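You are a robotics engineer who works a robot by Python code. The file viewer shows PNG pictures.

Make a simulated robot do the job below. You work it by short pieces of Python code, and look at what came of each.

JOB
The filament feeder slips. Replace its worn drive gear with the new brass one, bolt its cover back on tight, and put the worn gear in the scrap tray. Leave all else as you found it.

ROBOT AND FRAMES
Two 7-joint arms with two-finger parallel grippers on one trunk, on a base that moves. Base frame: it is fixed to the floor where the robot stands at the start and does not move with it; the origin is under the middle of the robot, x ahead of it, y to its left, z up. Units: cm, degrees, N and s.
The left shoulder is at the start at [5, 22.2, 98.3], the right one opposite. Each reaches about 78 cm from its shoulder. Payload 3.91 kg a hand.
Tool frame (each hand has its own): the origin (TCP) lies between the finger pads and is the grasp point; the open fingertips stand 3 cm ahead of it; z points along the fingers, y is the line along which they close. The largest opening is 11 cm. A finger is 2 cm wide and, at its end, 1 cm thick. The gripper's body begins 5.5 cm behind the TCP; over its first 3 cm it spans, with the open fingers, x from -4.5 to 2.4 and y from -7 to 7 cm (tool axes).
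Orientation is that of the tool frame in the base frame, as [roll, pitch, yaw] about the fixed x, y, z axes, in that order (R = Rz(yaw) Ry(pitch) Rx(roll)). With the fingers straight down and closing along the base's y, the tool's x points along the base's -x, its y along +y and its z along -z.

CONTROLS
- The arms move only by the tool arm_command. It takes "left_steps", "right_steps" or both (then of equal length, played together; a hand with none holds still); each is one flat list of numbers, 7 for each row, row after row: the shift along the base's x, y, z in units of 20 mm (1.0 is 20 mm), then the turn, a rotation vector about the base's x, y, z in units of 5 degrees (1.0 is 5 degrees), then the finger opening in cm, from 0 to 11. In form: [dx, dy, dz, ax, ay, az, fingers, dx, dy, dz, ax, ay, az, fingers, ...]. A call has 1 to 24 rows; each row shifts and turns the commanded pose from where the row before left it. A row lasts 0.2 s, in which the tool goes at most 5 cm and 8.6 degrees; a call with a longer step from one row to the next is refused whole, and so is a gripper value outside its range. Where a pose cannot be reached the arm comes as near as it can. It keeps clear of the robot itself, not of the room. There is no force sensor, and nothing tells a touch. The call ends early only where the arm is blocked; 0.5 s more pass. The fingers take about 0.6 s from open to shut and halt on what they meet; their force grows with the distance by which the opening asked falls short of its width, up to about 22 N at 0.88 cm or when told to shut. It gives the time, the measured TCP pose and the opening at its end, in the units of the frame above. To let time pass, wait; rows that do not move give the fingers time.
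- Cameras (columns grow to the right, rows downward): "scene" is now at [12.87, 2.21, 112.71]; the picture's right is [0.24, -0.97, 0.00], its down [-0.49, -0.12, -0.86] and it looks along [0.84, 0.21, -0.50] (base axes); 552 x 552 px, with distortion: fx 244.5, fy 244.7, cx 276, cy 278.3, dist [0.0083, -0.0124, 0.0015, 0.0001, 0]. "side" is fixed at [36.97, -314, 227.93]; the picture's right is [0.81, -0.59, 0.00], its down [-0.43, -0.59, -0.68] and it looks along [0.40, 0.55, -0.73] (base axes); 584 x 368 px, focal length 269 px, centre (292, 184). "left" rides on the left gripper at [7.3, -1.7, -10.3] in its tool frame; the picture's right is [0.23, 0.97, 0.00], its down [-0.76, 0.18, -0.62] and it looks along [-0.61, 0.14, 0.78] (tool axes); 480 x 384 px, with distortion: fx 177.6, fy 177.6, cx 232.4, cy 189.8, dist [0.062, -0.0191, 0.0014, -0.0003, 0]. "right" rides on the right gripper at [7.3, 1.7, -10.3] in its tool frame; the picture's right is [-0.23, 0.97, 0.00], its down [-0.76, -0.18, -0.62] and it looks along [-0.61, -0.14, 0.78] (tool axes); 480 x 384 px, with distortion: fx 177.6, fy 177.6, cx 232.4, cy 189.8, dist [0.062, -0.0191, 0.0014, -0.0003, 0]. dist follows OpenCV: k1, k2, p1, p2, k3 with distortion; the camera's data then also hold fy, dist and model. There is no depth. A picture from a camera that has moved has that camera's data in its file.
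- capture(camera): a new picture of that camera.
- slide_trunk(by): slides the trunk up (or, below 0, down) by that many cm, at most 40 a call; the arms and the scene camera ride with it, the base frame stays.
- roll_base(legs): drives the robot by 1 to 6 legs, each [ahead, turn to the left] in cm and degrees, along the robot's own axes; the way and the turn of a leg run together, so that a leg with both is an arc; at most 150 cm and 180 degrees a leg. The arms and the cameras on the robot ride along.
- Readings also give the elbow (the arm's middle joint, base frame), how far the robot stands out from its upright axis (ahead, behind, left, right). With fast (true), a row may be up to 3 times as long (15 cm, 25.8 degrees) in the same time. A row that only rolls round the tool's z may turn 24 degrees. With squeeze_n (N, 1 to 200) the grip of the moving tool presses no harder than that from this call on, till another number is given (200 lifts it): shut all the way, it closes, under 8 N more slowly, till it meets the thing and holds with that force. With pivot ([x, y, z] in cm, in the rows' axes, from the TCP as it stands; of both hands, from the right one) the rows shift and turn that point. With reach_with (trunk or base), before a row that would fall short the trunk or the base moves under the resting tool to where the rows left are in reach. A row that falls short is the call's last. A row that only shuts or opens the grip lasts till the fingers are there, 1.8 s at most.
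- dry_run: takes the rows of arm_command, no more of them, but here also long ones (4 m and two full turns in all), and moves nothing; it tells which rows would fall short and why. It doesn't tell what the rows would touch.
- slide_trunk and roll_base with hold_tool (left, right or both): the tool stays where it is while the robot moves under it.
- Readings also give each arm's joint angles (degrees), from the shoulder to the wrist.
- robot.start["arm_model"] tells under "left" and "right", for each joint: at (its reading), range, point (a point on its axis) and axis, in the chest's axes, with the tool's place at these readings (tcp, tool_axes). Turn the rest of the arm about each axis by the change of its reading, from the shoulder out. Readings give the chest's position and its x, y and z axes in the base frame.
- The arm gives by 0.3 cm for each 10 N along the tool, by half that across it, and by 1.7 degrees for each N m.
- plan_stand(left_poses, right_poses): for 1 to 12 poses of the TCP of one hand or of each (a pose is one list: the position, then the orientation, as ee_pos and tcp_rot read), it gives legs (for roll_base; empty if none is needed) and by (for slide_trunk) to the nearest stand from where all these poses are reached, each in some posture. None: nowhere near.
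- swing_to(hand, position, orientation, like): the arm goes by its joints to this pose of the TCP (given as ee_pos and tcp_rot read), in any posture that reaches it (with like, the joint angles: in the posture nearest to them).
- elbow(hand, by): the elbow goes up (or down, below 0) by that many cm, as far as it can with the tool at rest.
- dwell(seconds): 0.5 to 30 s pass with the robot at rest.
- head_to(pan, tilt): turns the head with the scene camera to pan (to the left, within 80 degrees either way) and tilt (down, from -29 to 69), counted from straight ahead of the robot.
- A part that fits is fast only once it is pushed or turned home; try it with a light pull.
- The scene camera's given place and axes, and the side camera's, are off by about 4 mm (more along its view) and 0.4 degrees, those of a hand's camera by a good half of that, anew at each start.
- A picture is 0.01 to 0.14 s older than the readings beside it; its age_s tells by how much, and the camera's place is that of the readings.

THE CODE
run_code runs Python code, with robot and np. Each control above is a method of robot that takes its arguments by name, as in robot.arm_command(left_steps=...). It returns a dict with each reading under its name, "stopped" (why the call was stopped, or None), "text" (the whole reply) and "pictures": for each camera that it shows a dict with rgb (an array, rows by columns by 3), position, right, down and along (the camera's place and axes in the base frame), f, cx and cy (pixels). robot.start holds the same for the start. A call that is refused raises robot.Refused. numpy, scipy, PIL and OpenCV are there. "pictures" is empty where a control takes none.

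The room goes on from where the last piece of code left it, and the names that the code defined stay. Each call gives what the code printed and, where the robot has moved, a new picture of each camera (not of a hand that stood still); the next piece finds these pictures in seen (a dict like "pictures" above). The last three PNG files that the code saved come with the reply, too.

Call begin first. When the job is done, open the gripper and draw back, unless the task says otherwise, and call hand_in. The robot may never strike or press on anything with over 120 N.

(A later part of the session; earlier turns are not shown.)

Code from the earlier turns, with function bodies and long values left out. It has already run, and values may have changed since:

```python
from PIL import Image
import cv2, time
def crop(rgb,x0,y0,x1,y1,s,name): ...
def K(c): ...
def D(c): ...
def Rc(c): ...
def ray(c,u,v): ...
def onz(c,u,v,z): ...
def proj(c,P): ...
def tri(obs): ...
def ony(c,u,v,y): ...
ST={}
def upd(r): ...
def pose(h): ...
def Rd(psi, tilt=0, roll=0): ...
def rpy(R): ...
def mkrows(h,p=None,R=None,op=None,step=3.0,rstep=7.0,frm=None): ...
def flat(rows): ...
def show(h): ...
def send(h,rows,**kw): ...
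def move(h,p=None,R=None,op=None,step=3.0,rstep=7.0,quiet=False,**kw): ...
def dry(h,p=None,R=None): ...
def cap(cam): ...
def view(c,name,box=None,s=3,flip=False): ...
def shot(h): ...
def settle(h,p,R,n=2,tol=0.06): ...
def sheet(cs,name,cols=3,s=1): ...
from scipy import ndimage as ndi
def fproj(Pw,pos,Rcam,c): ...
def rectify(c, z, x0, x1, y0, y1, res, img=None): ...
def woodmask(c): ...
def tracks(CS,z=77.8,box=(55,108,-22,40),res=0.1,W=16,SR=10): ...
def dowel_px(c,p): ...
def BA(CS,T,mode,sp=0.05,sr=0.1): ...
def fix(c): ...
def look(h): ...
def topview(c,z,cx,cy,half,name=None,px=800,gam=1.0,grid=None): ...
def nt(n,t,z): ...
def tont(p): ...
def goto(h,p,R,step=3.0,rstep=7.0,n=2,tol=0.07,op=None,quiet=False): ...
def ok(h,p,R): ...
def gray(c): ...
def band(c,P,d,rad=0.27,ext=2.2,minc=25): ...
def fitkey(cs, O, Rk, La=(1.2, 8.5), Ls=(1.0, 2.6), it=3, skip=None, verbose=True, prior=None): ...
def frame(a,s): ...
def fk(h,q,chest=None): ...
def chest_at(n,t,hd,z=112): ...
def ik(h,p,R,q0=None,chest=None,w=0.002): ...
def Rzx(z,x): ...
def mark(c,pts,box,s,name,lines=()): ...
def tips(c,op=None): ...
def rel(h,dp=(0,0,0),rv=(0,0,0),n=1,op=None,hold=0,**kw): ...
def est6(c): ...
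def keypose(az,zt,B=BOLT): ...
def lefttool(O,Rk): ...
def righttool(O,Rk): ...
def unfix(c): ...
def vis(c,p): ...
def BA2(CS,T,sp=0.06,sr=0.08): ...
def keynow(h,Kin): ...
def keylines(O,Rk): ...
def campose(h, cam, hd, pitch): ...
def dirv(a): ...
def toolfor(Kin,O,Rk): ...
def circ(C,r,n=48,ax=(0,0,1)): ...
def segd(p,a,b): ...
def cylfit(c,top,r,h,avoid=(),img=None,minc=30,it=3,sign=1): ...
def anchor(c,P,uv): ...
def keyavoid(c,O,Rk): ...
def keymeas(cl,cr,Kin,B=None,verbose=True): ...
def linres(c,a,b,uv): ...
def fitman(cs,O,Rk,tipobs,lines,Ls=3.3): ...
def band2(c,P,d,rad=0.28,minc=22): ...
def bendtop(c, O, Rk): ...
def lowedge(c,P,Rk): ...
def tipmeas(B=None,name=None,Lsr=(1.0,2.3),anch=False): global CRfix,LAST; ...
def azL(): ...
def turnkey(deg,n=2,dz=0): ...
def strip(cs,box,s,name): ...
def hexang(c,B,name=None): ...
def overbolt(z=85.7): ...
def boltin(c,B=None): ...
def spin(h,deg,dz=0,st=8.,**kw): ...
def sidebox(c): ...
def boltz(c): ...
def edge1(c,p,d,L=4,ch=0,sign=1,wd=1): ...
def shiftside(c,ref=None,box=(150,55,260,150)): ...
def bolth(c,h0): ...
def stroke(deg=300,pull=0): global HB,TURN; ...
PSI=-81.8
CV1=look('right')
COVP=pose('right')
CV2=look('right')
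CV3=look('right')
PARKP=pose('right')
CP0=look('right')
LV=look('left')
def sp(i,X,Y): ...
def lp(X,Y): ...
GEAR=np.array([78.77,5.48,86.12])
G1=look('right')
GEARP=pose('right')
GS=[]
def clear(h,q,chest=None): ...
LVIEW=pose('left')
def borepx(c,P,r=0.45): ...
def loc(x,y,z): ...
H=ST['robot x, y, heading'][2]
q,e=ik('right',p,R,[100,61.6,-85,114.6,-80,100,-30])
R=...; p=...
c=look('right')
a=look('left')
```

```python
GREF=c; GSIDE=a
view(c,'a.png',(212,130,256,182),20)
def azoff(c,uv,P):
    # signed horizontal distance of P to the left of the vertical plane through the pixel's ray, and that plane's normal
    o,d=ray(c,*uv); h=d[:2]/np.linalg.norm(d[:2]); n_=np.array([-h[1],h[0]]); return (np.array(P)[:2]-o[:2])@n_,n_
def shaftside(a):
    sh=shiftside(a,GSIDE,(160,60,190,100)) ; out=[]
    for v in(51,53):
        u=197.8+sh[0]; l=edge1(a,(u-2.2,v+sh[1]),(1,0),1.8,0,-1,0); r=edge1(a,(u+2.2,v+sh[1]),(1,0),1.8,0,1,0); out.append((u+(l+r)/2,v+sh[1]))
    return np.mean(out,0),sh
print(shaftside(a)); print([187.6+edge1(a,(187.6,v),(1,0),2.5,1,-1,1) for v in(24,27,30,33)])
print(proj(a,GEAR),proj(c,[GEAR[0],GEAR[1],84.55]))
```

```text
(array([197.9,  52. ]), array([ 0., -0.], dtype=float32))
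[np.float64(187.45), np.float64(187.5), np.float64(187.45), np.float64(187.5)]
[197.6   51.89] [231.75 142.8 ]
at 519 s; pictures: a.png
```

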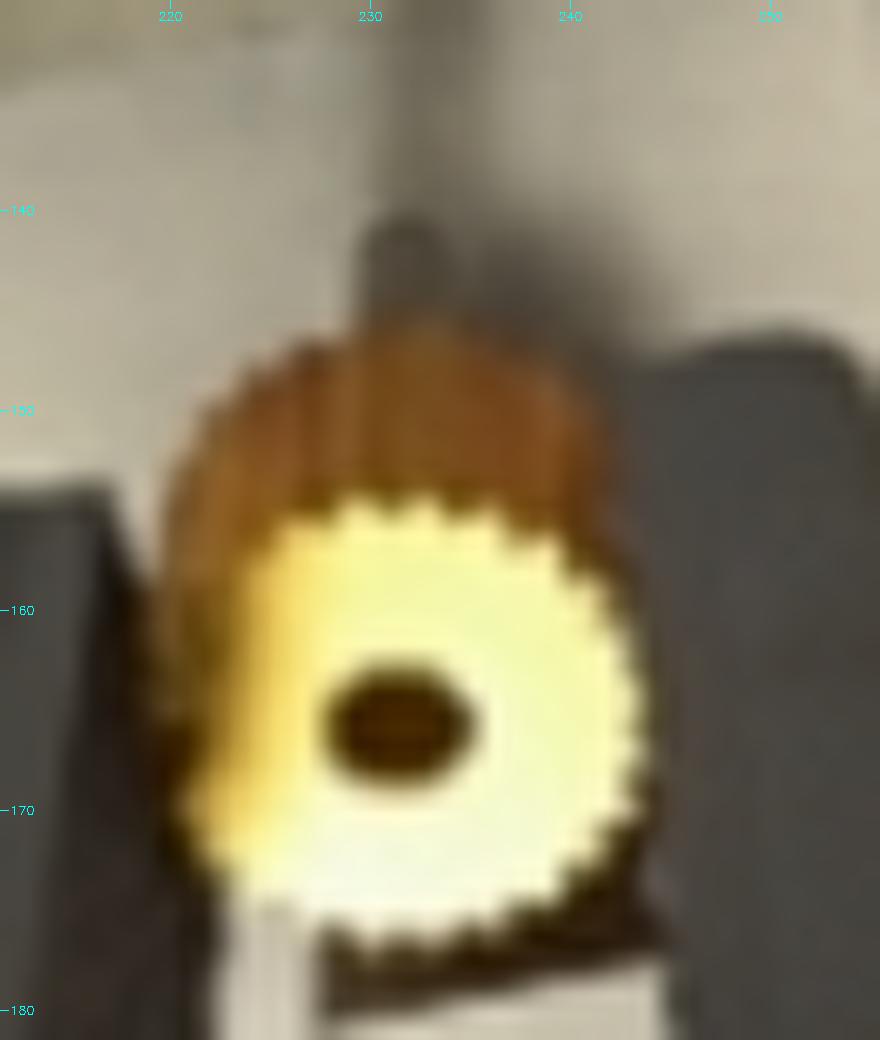

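```python
BOREPX=(231.5,165.8)
GREFa=anchor(GREF,[GEAR[0],GEAR[1],84.55],(231.85,142.7))
def relocate(c,ref,z=86.6,box=(75.5,81.3,6.9,9.2),res=0.02):
    f=lambda k:cv2.GaussianBlur(cv2.cvtColor(rectify(k,z,*box,res)[0],cv2.COLOR_RGB2GRAY).astype(np.float32),(0,0),2)
    A,B=f(ref),f(c); A=A-cv2.GaussianBlur(A,(0,0),15); B=B-cv2.GaussianBlur(B,(0,0),15)
    W=np.eye(2,3,dtype=np.float32); cc,W=cv2.findTransformECC(A,B,W,cv2.MOTION_TRANSLATION,(3,80,1e-6),None,3)
    d=np.array([W[1,2]*res,W[0,2]*res,0]); c=dict(c); c['position']=c['position']+d; c['tp']=c['tp']+d; return c,d,cc
def gearmeas(name=None):
    c=look('right'); a=look('left'); c,d,cc=relocate(c,GREFa)
    uv,sh=shaftside(a); a=anchor(a,GEAR,uv)
    zb=c['tp'][2]-3.45
    o,dd=ray(a,*proj(a,[GEAR[0],GEAR[1],zb+0.45])); lf=np.array([-dd[1],dd[0],0]); lf/=np.linalg.norm(lf)
    pts=[proj(a,np.array([GEAR[0],GEAR[1],zb+k])+lf*1.0) for k in(0.2,0.45,0.7)]
    ed=[(p[0]+edge1(a,p,(1,0),3,2,-1,1),p[1]) for p in pts]
    offs=[azoff(a,e_,GEAR) for e_ in ed]; n1=offs[0][1]; d1=-np.median([o_[0] for o_ in offs])-1.0
    d2,n2=azoff(c,BOREPX,GEAR); e=np.linalg.solve(np.array([n1,n2]),[d1,-d2])
    top=onz(c,*BOREPX,c['tp'][2]-2.0); o,dd=ray(c,*BOREPX); t=(np.r_[GEAR[:2]+e]-o[:2])@dd[:2]/(dd[:2]@dd[:2]); gt=o+t*dd
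    print('gear-shaft',e.round(3).tolist(),'top z',gt[2].round(2),'in tool',c['tR'].T@(gt-c['tp']),'reloc',d,round(cc,2),'tcp',pose('right')[0])
    if name:
        view(a,'t1.png',(160,5,250,85),8); view(c,'t2.png',(195,115,275,195),8)
        Image.fromarray(np.hstack([np.array(Image.open(n_))[:640] for n_ in('t1.png','t2.png')])).save(name)
        import os; os.remove('t1.png'); os.remove('t2.png')
    return e,gt[2]
e,zt=gearmeas()
```

```text
gear-shaft [-0.014, 0.013] top z 88.95 in tool [ 0.2  -0.    1.81] reloc [-0.01 -0.01  0.  ] 1.0 tcp [78.8   5.3  90.76]
at 519 s; pictures: none, as the robot has not moved
```

```python
rel('right',(0,0,-0.75),n=3,hold=3); e,zt=gearmeas('a.png')
```

```text
gear-shaft [-0.006, -0.104] top z 88.18 in tool [ 0.18 -0.    1.87] reloc [ 0.01 -0.01  0.  ] 0.93 tcp [78.78  5.2  90.05]
at 520 s; pictures: scene, right, side, a.png
```

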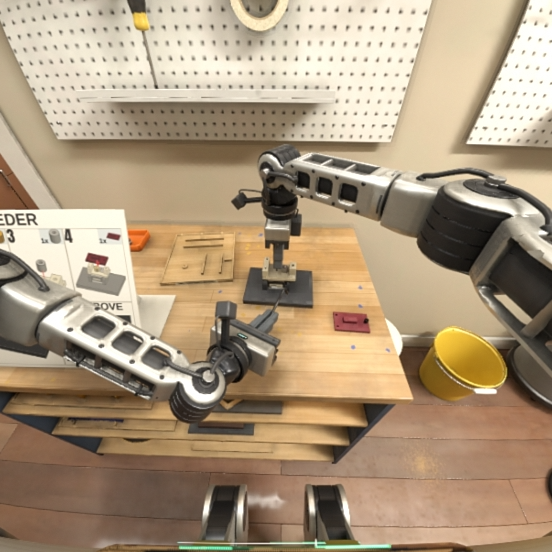

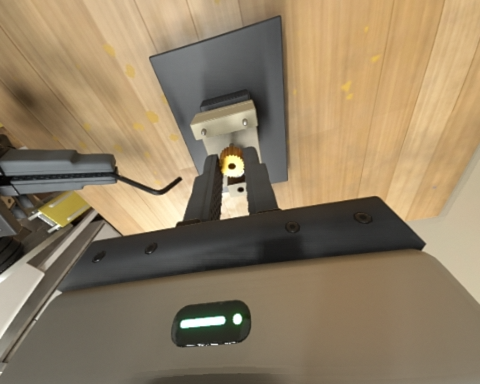

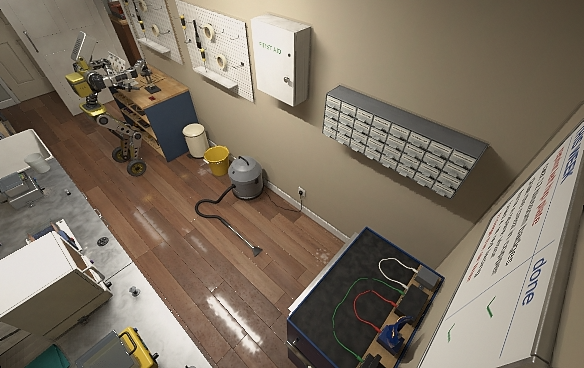

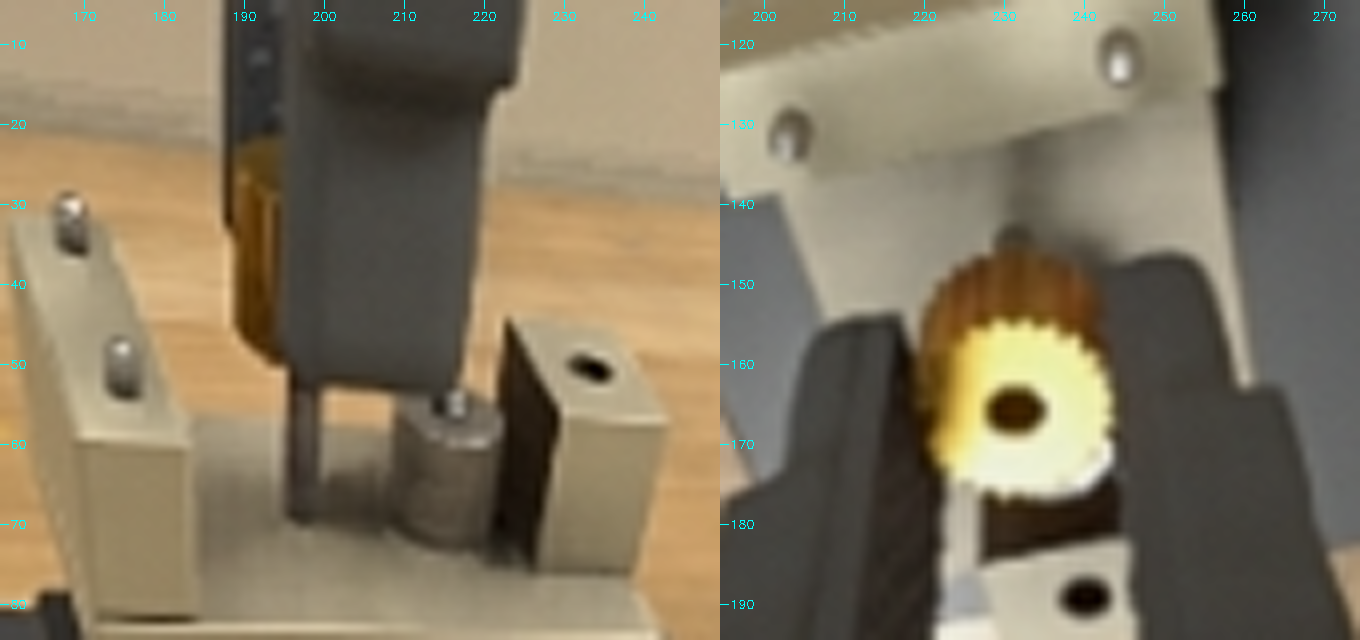

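```python
def shaftside(a):
    sh=shiftside(a,GSIDE,(160,60,185,100)); return np.array([197.9,52])+sh,sh
rel('right',(0,0.1,-0.1),n=1,hold=4); e,zt=gearmeas()
if np.linalg.norm(e)<0.09:
    rel('right',(-e[0],-e[1],-0.4),n=3,hold=4); e,zt=gearmeas('a.png'); show('right')
```

```text
gear-shaft [0.078, -0.078] top z 88.05 in tool [0.21 0.   1.81] reloc [-0.09 -0.11  0.  ] 0.94 tcp [78.97  5.3  89.86]
at 521 s; pictures: scene, side
```

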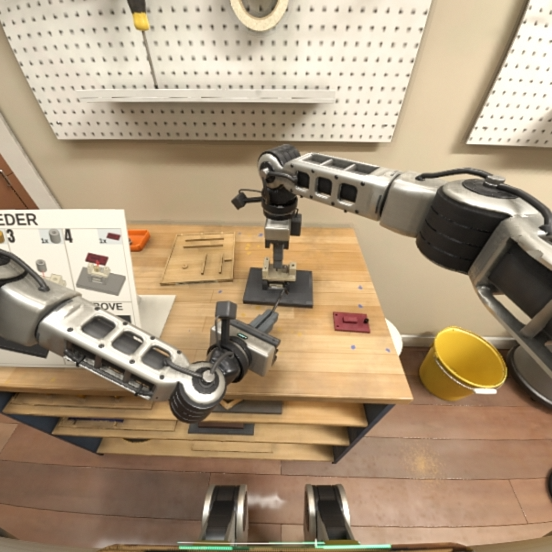

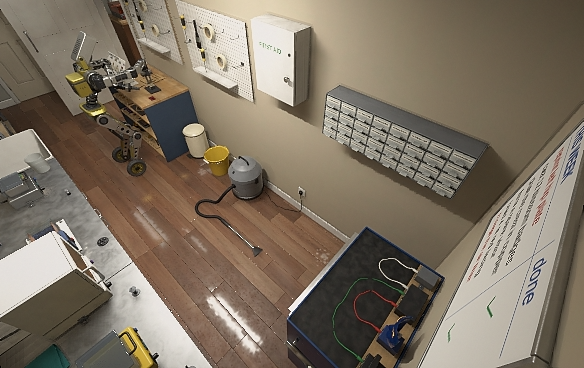

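```python
rel('right',(-0.06,0.07,-0.2),n=2,hold=4); e,zt=gearmeas()
rel('right',(-e[0]*.5,-e[1]*.5,-0.25),n=2,hold=4); e,zt=gearmeas('a.png'); show('right')
```

```text
gear-shaft [-0.026, 0.02] top z 87.82 in tool [0.23 0.02 1.77] reloc [-0.17 -0.04  0.  ] 0.89 tcp [78.93  5.3  89.59]
gear-shaft [-0.005, 0.079] top z 87.71 in tool [0.23 0.01 1.78] reloc [0.   0.05 0.  ] 0.87 tcp [78.79  5.28 89.49]
right t 523.6 pos [78.79  5.28 89.49] rpy [-179.9, -0.2, 98.0] open 1.94 J [85.5, 0.8, -90.3, 49.4, -93.0, 86.7, -36.2] elb [63.32, -18.79, 109.96] stopped None
at 524 s; pictures: scene, right, side, a.png
```

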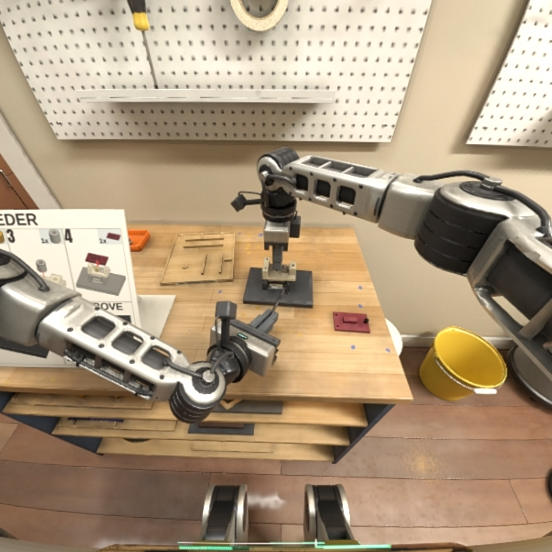

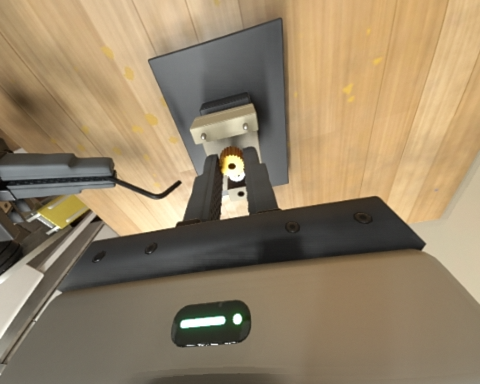

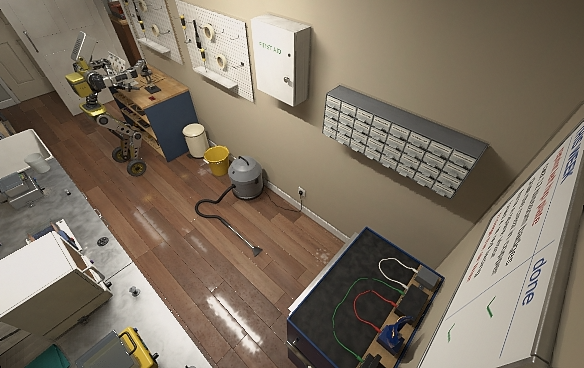

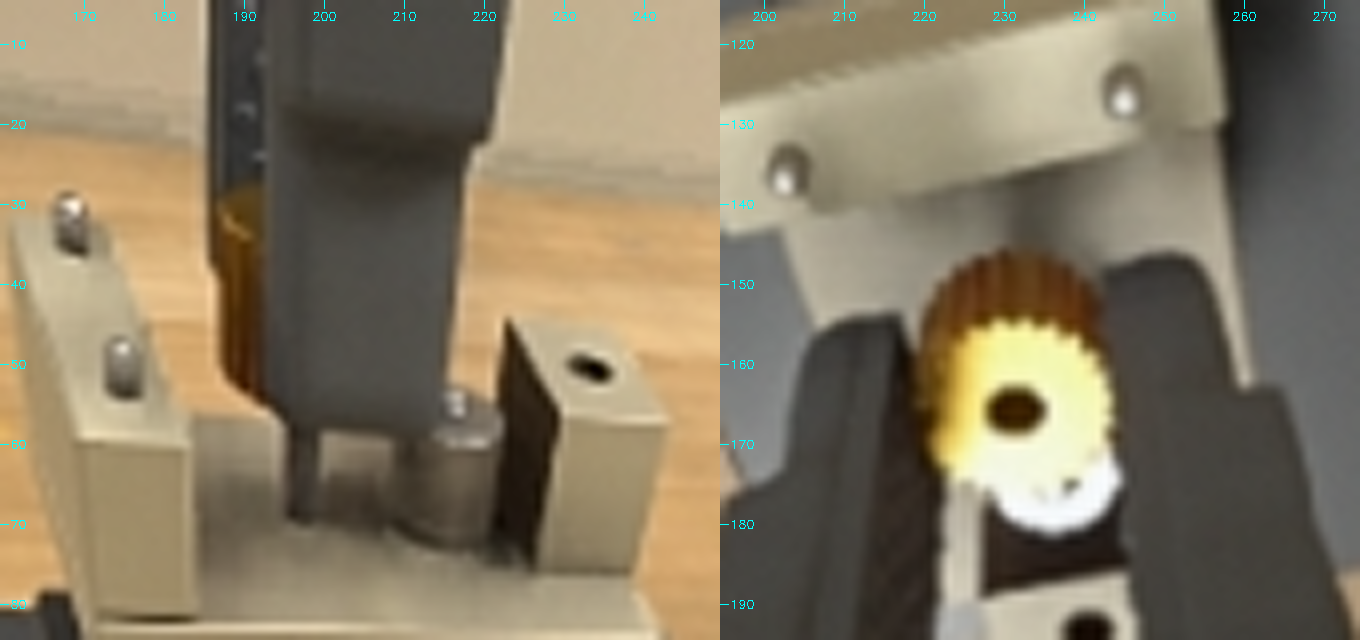

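```python
zc=pose('right')[0][2]-0.07
for dz in(0.4,0.4,0.4,0.3):
    rel('right',(0,-0.02,-dz),n=2,hold=4); zc-=dz; z=pose('right')[0][2]; print(round(zc,2),pose('right')[0],ST['right_tcp_rot'],ST['right_opening'])
    if z-zc>0.25: break
a=look('left'); c=look('right'); view(a,'a.png',(160,5,250,95),8); strip([G1,c],(195,115,275,200),8,'b.png')
```

```text
89.02 [78.77  5.3  89.04] [179.9, -0.2, 98.0] 1.94
88.62 [78.8   5.4  88.88] [179.9, -0.2, 98.0] 1.94
at 526 s; pictures: scene, right, side, a.png, b.png
```

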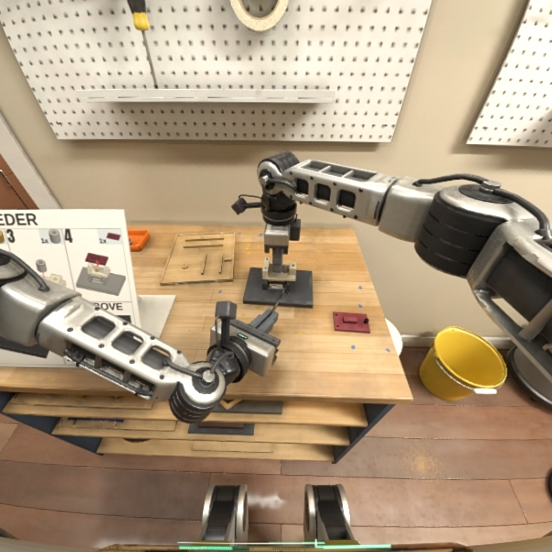

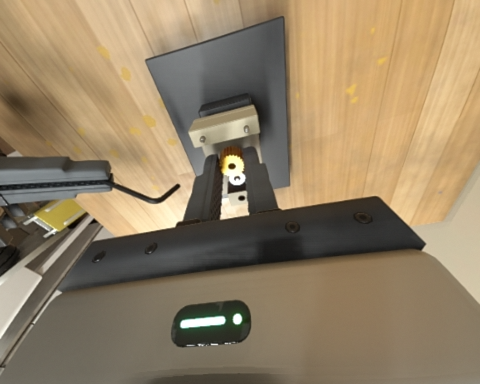

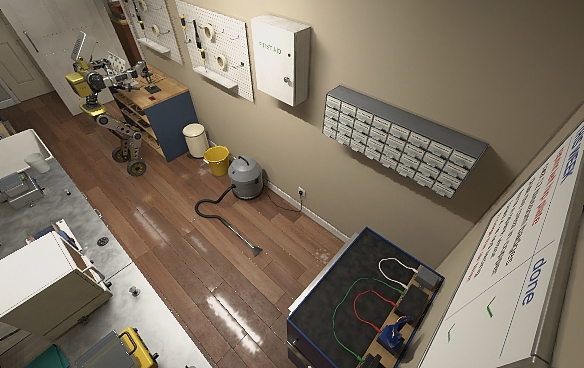

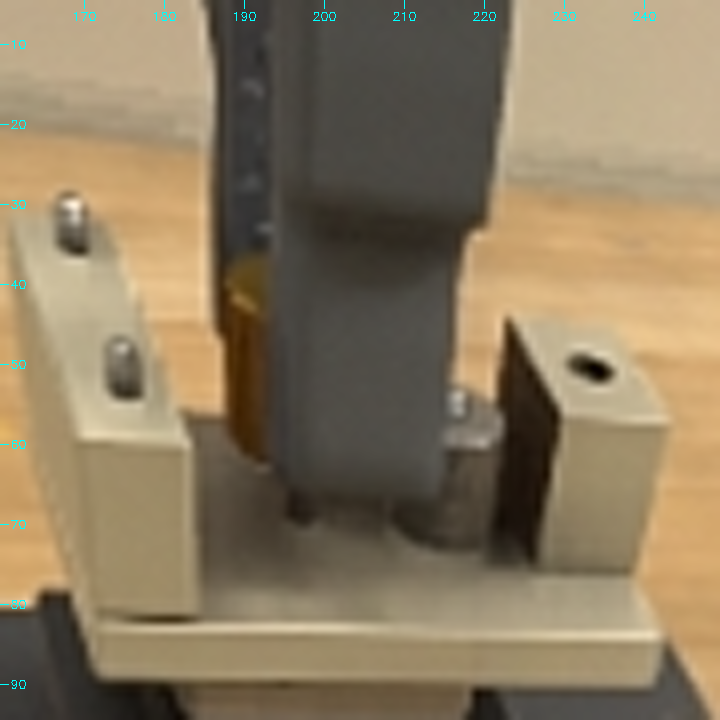

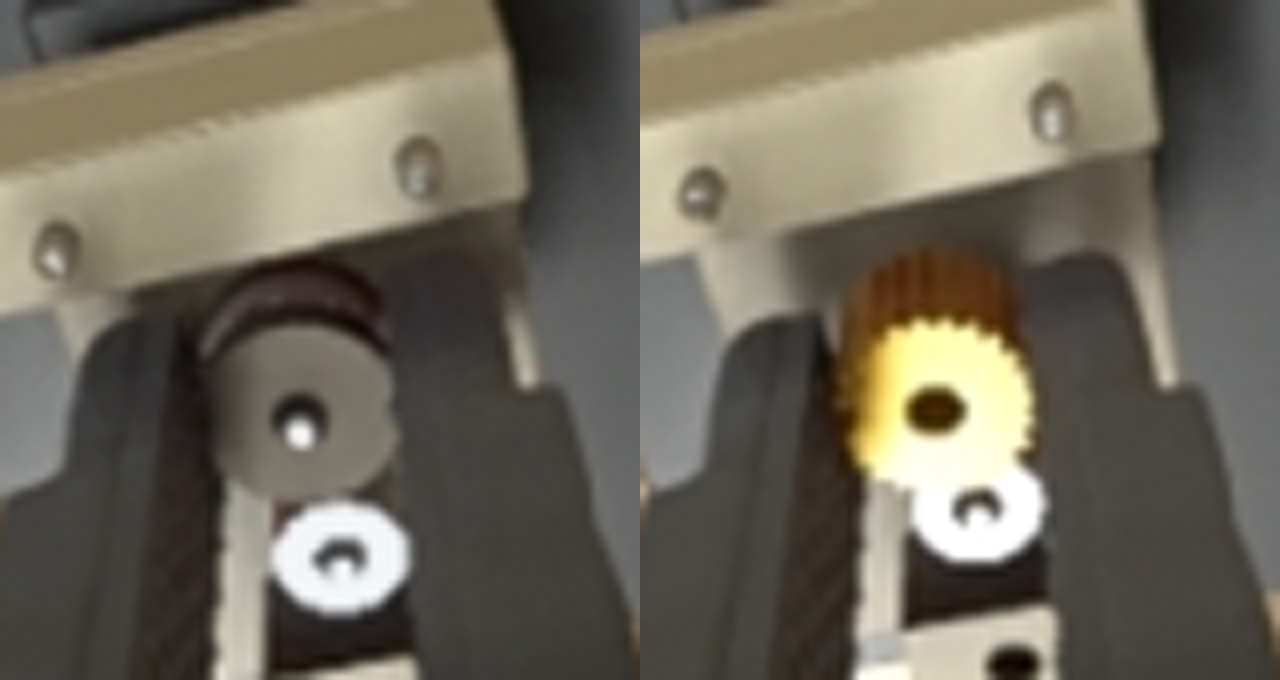

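```python
SV=[a]
for dz in(0.35,0.3,0.2):
    rel('right',(0,0,-dz),n=2,hold=4); zc-=dz; print(round(zc,2),pose('right')[0],ST['right_tcp_rot'],ST['right_opening']); SV.append(look('left'))
c=look('right'); strip(SV,(175,25,235,90),6,'a.png'); strip([G1,c],(195,115,275,200),8,'b.png')
```

```text
88.27 [78.8   5.32 88.45] [179.9, -0.2, 98.0] 1.94
87.97 [78.84  5.34 88.11] [-179.9, 0.0, 98.0] 1.94
87.77 [78.79  5.27 87.98] [-180.0, -0.1, 98.0] 1.94
at 530 s; pictures: scene, right, side, a.png, b.png
```

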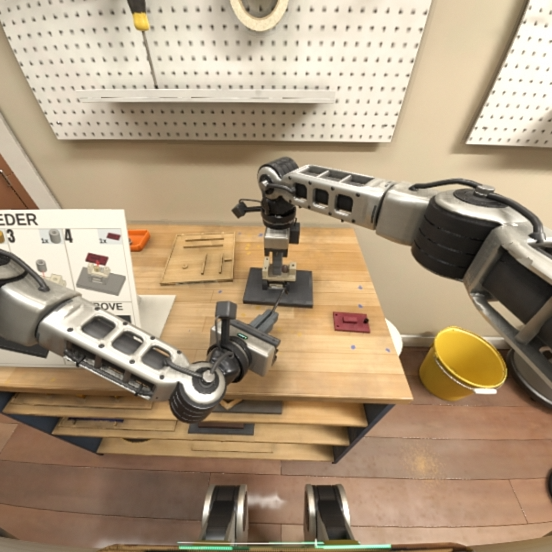

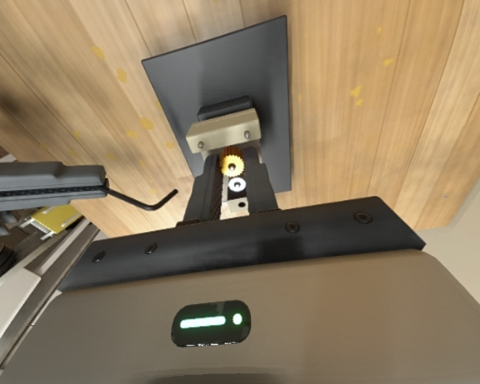

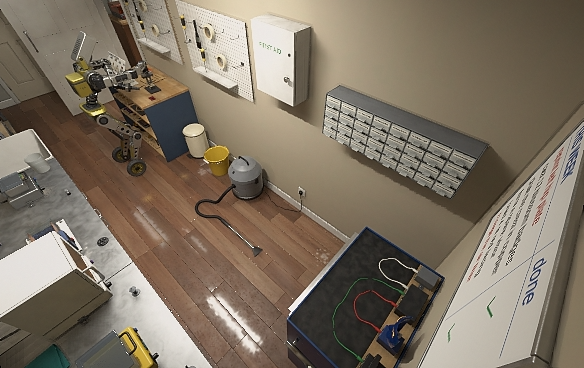

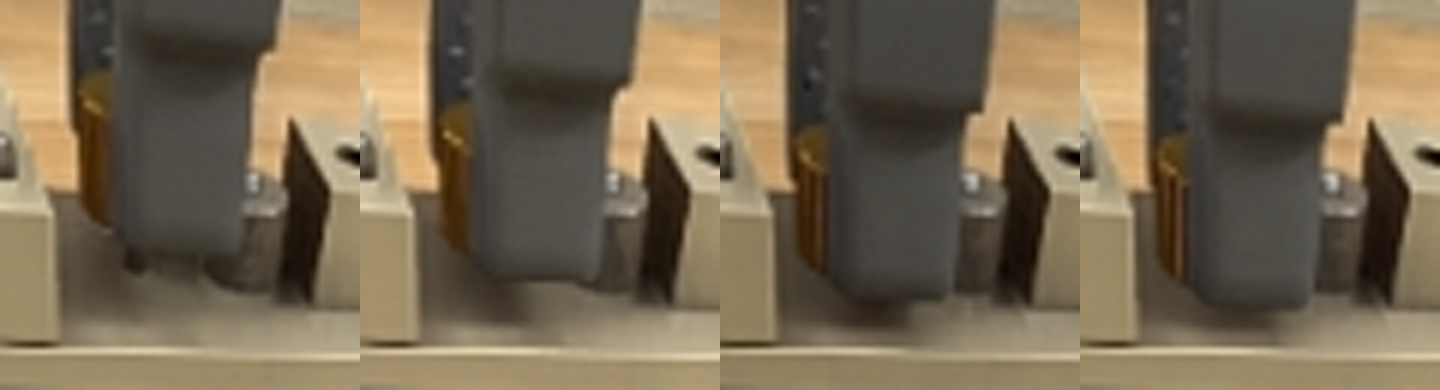

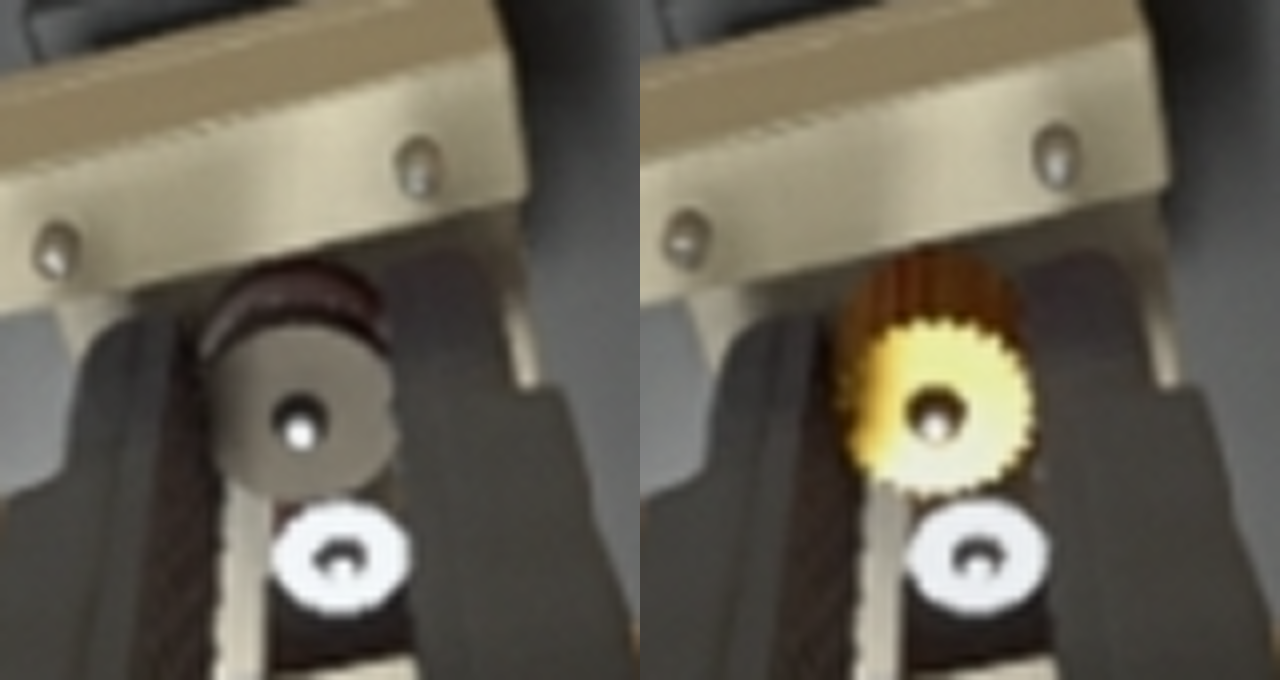

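```python
rel('right',(0,0,-0.25),n=2,hold=4); show('right'); a=look('left')
rel('right',op=3.2,hold=3); rel('right',(0,0,4.5),n=6,hold=1); b=look('left'); NV2=look('right')
strip([SV[-1],a],(175,25,235,90),8,'b.png')
strip([LV,b],(160,25,245,95),8,'a.png'); print(shiftside(b,LV,(160,60,185,100)))
```

```text
right t 531.4 pos [78.76  5.25 87.97] rpy [179.9, -0.2, 98.1] open 1.94 J [84.0, 0.7, -91.0, 49.2, -93.8, 85.1, -36.2] elb [63.33, -19.12, 109.5] stopped None
[0.09 0.14]
at 534 s; pictures: scene, right, side, b.png, a.png
```

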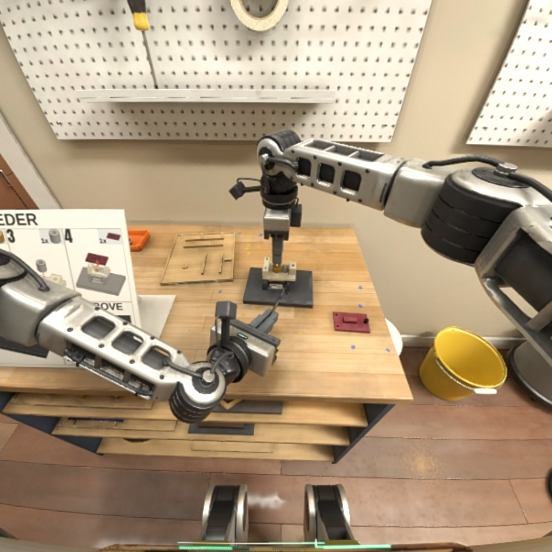

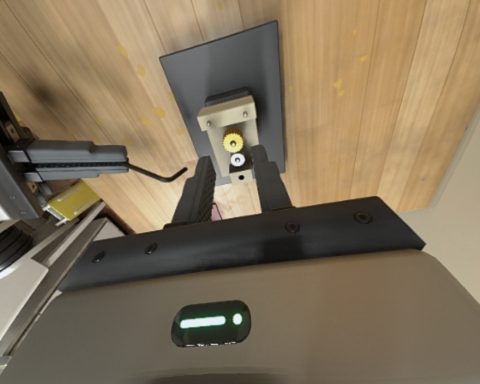

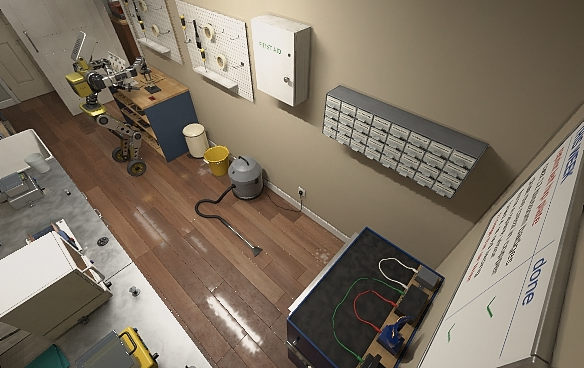

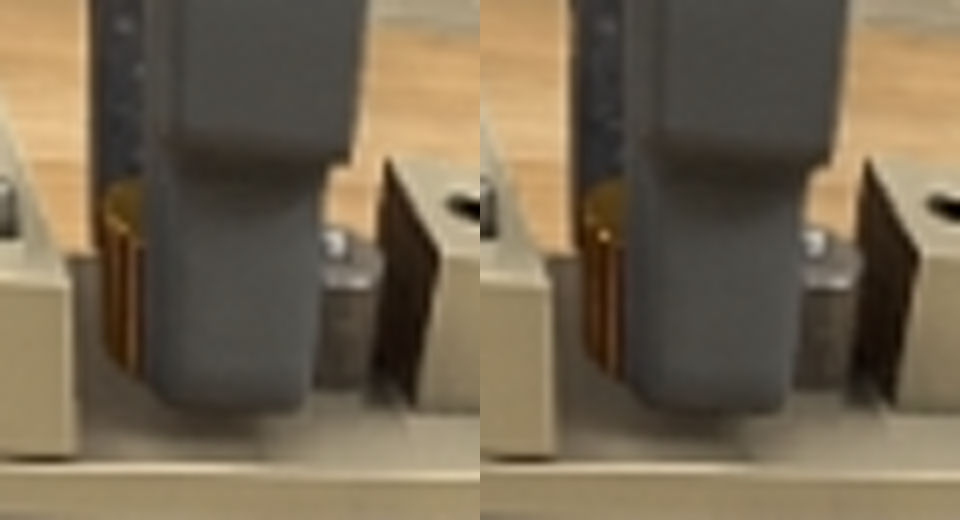

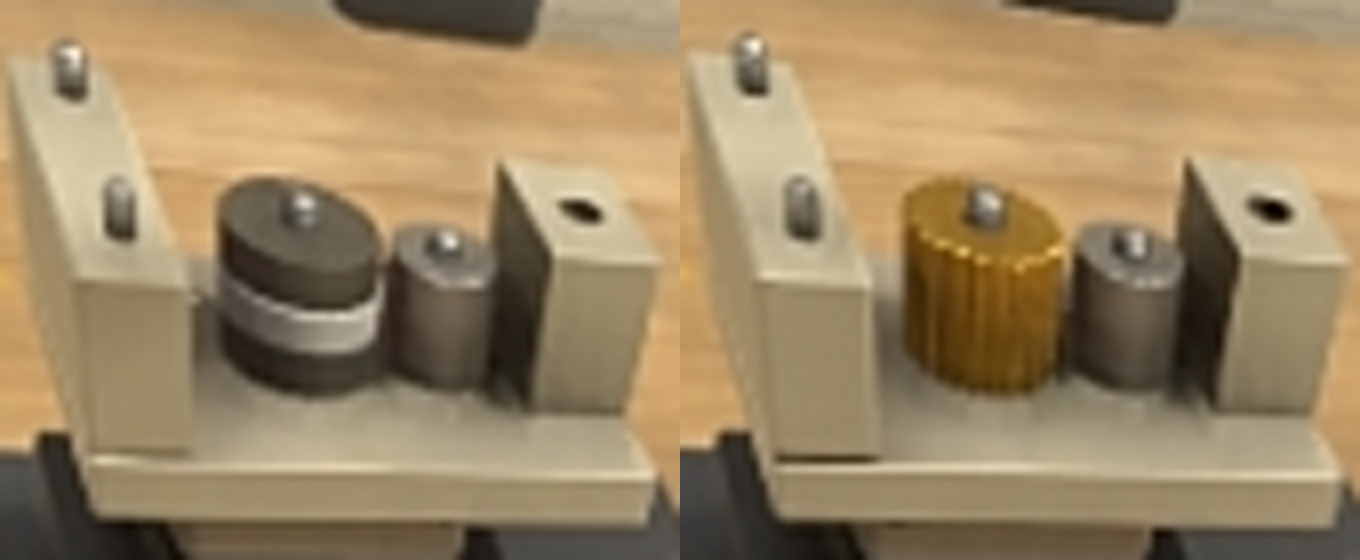

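```python
goto('right',[PARKP[0][0],PARKP[0][1],93],Rd(PSI),n=0,op=2.6)
goto('right',PARKP[0]+[0,0,2],PARKP[1],n=0,step=1.5); rel('right',hold=2)
c=look('right'); b0=PARKP[0]
c2,d,cc=relocate(c,CP0,z=78.55,box=(b0[0]-3.2,b0[0]+2.8,b0[1]+1.8,b0[1]+4.6)); print(d,cc,c['tp'],CP0['tp'])
rel('right',CP0['tp']-c2['tp']+[0,0,0.02],n=4,hold=3); c=look('right'); show('right')
c2,d,cc=relocate(c,CP0,z=78.55,box=(b0[0]-3.2,b0[0]+2.8,b0[1]+1.8,b0[1]+4.6)); print(c2['tp']-CP0['tp'],cc)
strip([CP0,c],(180,100,280,210),6,'a.png')
```

```text
right t 536.1 pos [ 72.28 -12.95  92.99] rpy [-180.0, -0.1, 98.2] open 2.64 J [87.8, 42.1, -88.3, 102.1, -91.5, 90.4, -25.1] elb [61.79, -39.63, 111.61] stopped None
   nt [ 68.25 -27.1   92.99] elbow nt [ 52.65 -51.15 111.61] err [ 0.06  0.07 -0.01]
right t 537.9 pos [ 72.16 -12.91  83.76] rpy [179.7, 0.3, 98.7] open 2.64 J [80.9, 40.6, -95.3, 99.5, -99.2, 80.2, -25.5] elb [62.06, -39.42, 108.08] stopped None
   nt [ 68.14 -27.04  83.76] elbow nt [ 52.96 -51.   108.08] err [-0.06  0.11  0.04]
[0.1  0.08 0.  ] 0.9255347650027831 [ 72.14 -12.91  83.75] [ 72.26 -13.02  81.5 ]
right t 540.1 pos [ 72.19 -13.06  81.64] rpy [179.8, 0.2, 98.7] open 2.64 J [78.6, 40.2, -96.2, 98.1, -101.0, 78.0, -26.0] elb [61.79, -39.36, 106.96] stopped None
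[-0.01  0.03  0.14] 0.9846727738344757
at 540 s; pictures: scene, right, side, a.png
```

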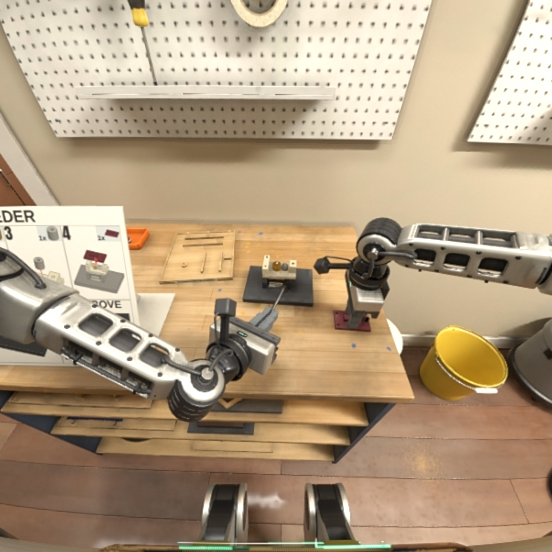

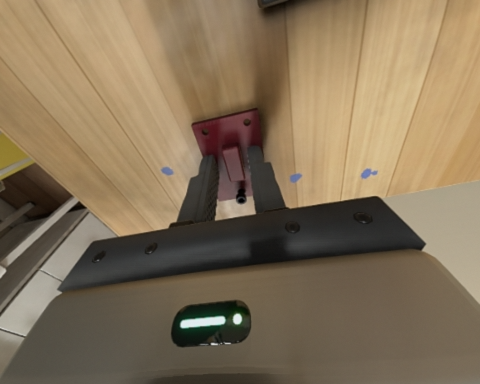

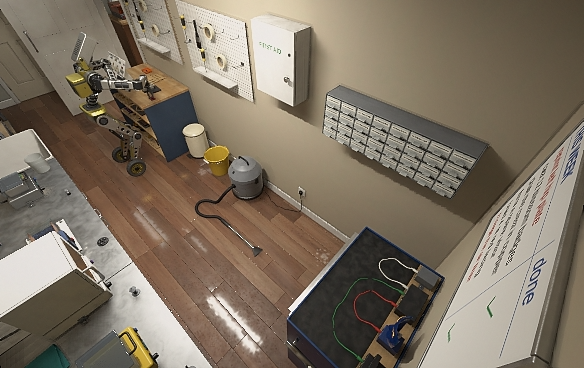

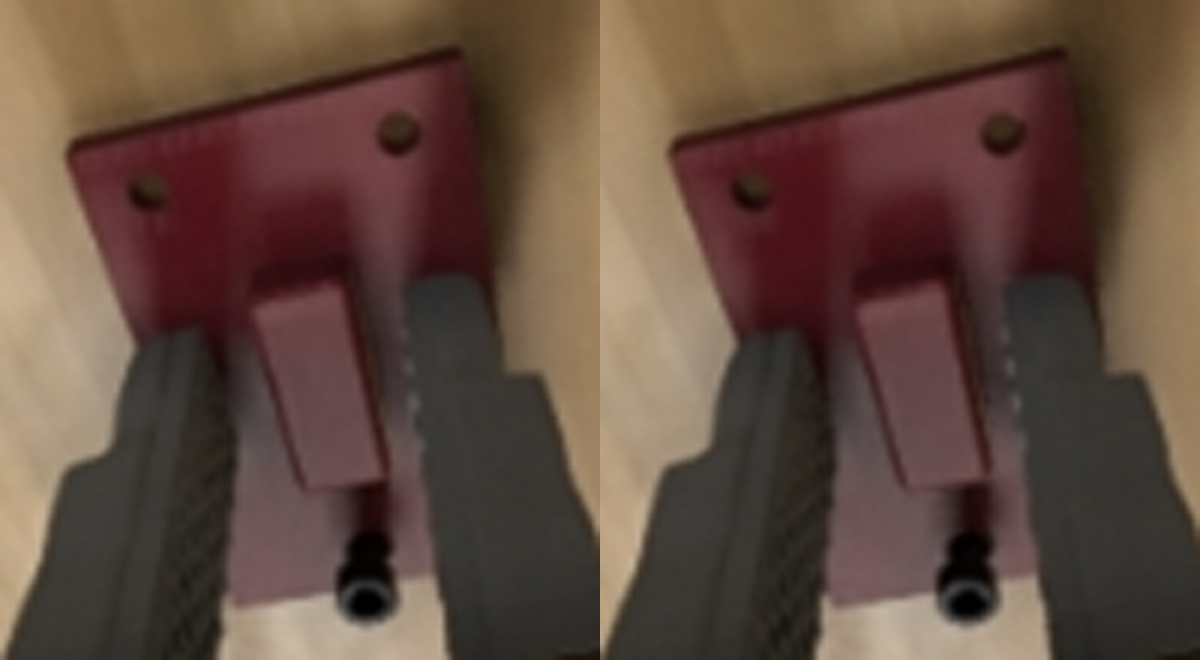

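```python
rel('right',op=0,hold=3); show('right'); rel('right',(0,0,2),n=5)
p=pose('right')[0]; goto('right',[p[0],p[1],93.5],Rd(PSI),n=0,step=1.5)
goto('right',COVP[0]+[0,0,3.2],COVP[1],n=0,step=1.5)
goto('right',COVP[0]+[0,0,1.2],COVP[1],n=1,step=0.7); rel('right',hold=2)
PB=(70,86,10.5,16)
def holes(c):
    o=[]
    for uv in((203.5,132.2),(244.8,122.4)):
        x0,y0=int(uv[0])-6,int(uv[1])-6; f=cv2.resize(c['rgb'][y0:y0+13,x0:x0+13],None,fx=8,fy=8,interpolation=cv2.INTER_CUBIC).astype(float)
        ch=f[...,0]-f[...,1]; yy,xx=np.mgrid[:104,:104]; d=np.hypot(yy-52,xx-52); bg=np.median(ch[(d>40)&(d<50)]); m=ndi.binary_fill_holes((ch<bg*0.6)&(d<45))
        a,b=ndi.center_of_mass(m); o.append((x0+(b+.5)/8-.5,y0+(a+.5)/8-.5))
    return np.array(o)
for k in(CV1,CV2,CV3): print(holes(k).ravel(),relocate(k,CV1,79.2,PB,0.04)[0]['tp'],k['tp'])
def covmeas(name=None):
    c=look('right'); a=look('left'); c2,d,cc=relocate(c,CV1,79.2,PB,0.04)
    H=holes(c); H0_=holes(CV2)
    P0=np.array([onz(CV1,*h,CV1['tp'][2]-3.21) for h in H0_]); P1=np.array([onz(c2,*h,c2['tp'][2]-3.21) for h in H])
    e=(P1-P0).mean(0); yaw=np.degrees(np.arctan2(*(P1[1]-P1[0])[1::-1])-np.arctan2(*(P0[1]-P0[0])[1::-1]))
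    print('cover off',e.round(3).tolist(),'yaw',round(yaw,2),'sep',np.linalg.norm(P1[1]-P1[0]).round(3),np.linalg.norm(P0[1]-P0[0]).round(3),'reloc',d,round(cc,3),'holes',H.ravel(),ST['right_tcp_rot'])
    if name:
        view(a,'t1.png',(152,5,252,85),8); view(c,'t2.png',(185,95,270,175),8)
        Image.fromarray(np.hstack([np.array(Image.open(n_))[:640] for n_ in('t1.png','t2.png')])).save(name)
        import os; os.remove('t1.png'); os.remove('t2.png')
    return e
e=covmeas('a.png')
```

```text
right t 541.3 pos [ 72.19 -13.06  81.63] rpy [179.8, 0.1, 98.7] open 1.32 J [78.6, 40.2, -96.2, 98.0, -100.8, 78.0, -26.2] elb [61.79, -39.36, 106.96] stopped None
right t 544.4 pos [ 72.3  -12.82  93.41] rpy [-179.8, 0.3, 98.1] open 1.32 J [89.7, 41.6, -88.7, 101.6, -89.9, 91.4, -25.2] elb [62.1, -39.77, 111.99] stopped None
   nt [ 68.29 -26.98  93.41] elbow nt [ 52.92 -51.35 111.99] err [-0.01  0.48 -0.09]
right t 547.4 pos [78.9   5.01 93.39] rpy [179.8, -0.1, 98.2] open 1.32 J [90.1, 2.4, -89.3, 52.1, -90.5, 90.3, -35.4] elb [64.05, -19.67, 112.34] stopped None
   nt [ 78.31 -10.82  93.39] elbow nt [ 58.84 -32.04 112.34] err [ 0.04 -0.22 -0.12]
right t 549.0 pos [78.79  5.37 91.63] rpy [-179.8, 0.3, 98.2] open 1.32 J [88.3, 0.8, -90.2, 49.8, -91.2, 89.0, -36.1] elb [63.82, -18.98, 111.34] stopped None
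   nt [ 78.28 -10.45  91.63] elbow nt [ 58.75 -31.32 111.34] err [-0.07  0.14  0.12]
[203.13 132.13 244.33 122.2 ] [78.86  5.23 90.31] [78.86  5.23 90.31]
[203.15 131.89 244.19 122.07] [78.84  5.25 90.51] [78.87  5.32 90.51]
[203.27 131.75 244.27 122.15] [78.81  5.   92.33] [78.75  5.53 92.33]
cover off [-0.092, -0.114, 1.33] yaw 0.1 sep 3.225 3.203 reloc [-0.01 -0.18  0.  ] 0.909 holes [203.08 132.1  244.39 122.39] [-179.9, 0.3, 98.2]
at 550 s; pictures: scene, right, side, a.png
```

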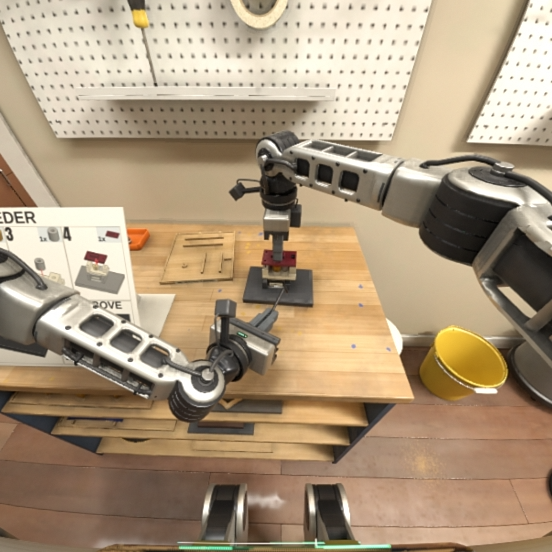

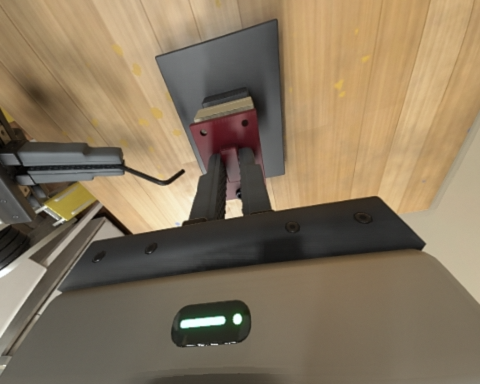

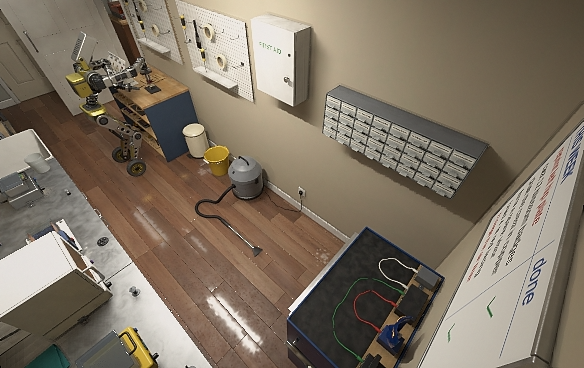

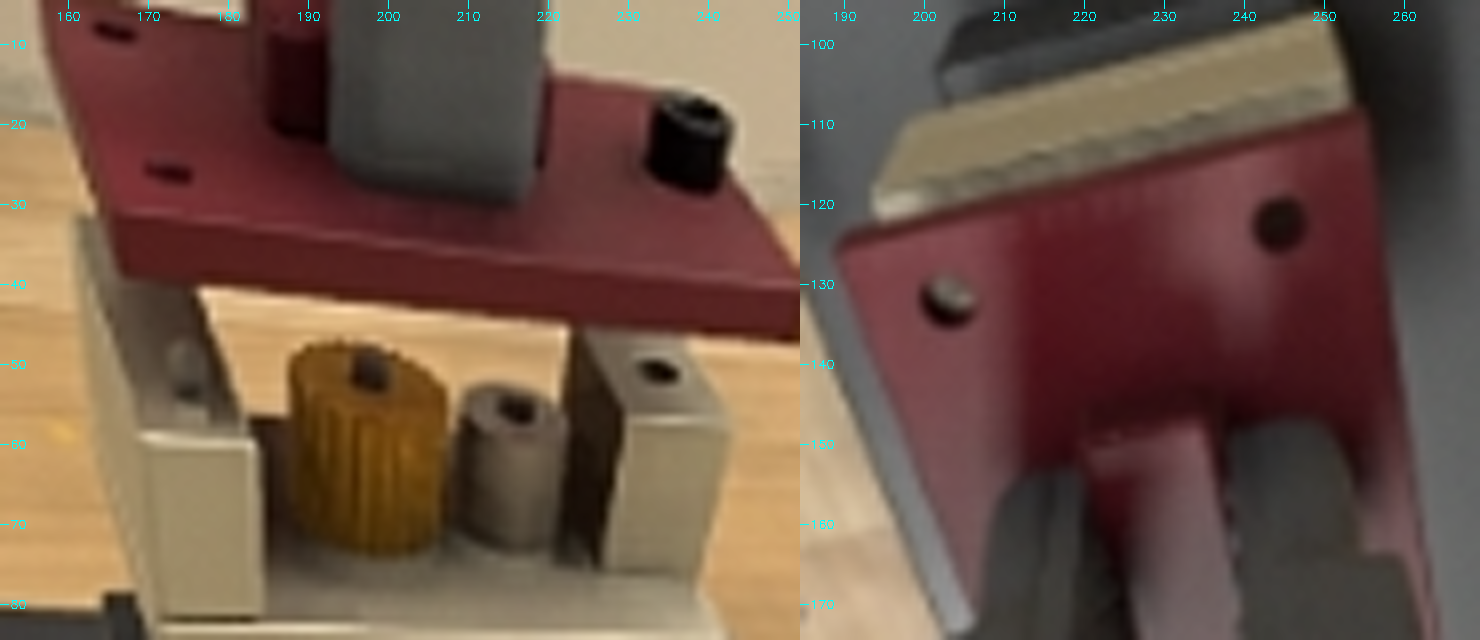

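```python
c=look('right')
ims=[rectify(k,79.2,70,86,8,16,0.025)[0] for k in(CV1,CV2,CV3,c)]
for im in ims:
    for b in range(0,im.shape[1],40): cv2.line(im,(b,0),(b,im.shape[0]),(0,255,255),1)
Image.fromarray(np.hstack(ims)).save('a.png')
for k in(CV1,CV2,CV3,c): print(k['position'],relocate(k,CV1,79.2,(70,86,11,15),0.04)[1:])
```

```text
[ 79.47  12.66 100.6 ] (array([-0., -0.,  0.]), 0.9999999768832983)
[ 79.5   12.79 100.78] (array([-0.02, -0.07,  0.  ]), 0.9801522073122377)
[ 79.38  12.96 102.62] (array([ 0.01, -0.  ,  0.  ]), 0.7711288605439297)
[ 79.44  12.78 101.91] (array([ 0.05, -0.04,  0.  ]), 0.8191156265065223)
at 550 s; pictures: a.png
```

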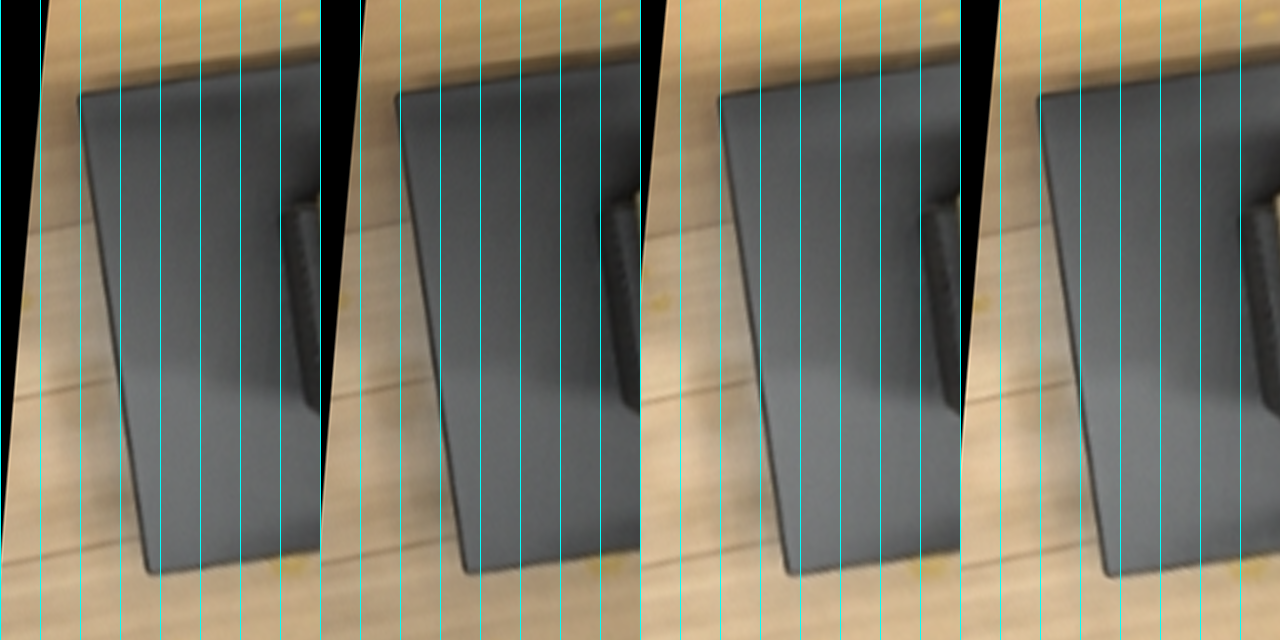

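```python
PB=(71,84.8,11,14.6)
e=covmeas()
rel('right',(-e[0],-e[1],0.6-e[2]),n=3,hold=4); e=covmeas('a.png')
```

```text
cover off [-0.037, 0.024, 1.33] yaw 0.05 sep 3.225 3.203 reloc [ 0.04 -0.04  0.  ] 0.982 holes [203.08 132.08 244.4  122.41] [-179.9, 0.3, 98.2]
cover off [0.06, -0.059, 0.53] yaw 0.26 sep 3.24 3.203 reloc [-0.06 -0.09  0.  ] 0.983 holes [202.98 132.21 244.47 122.37] [-179.9, 0.3, 98.2]
at 551 s; pictures: scene, right, side, a.png
```

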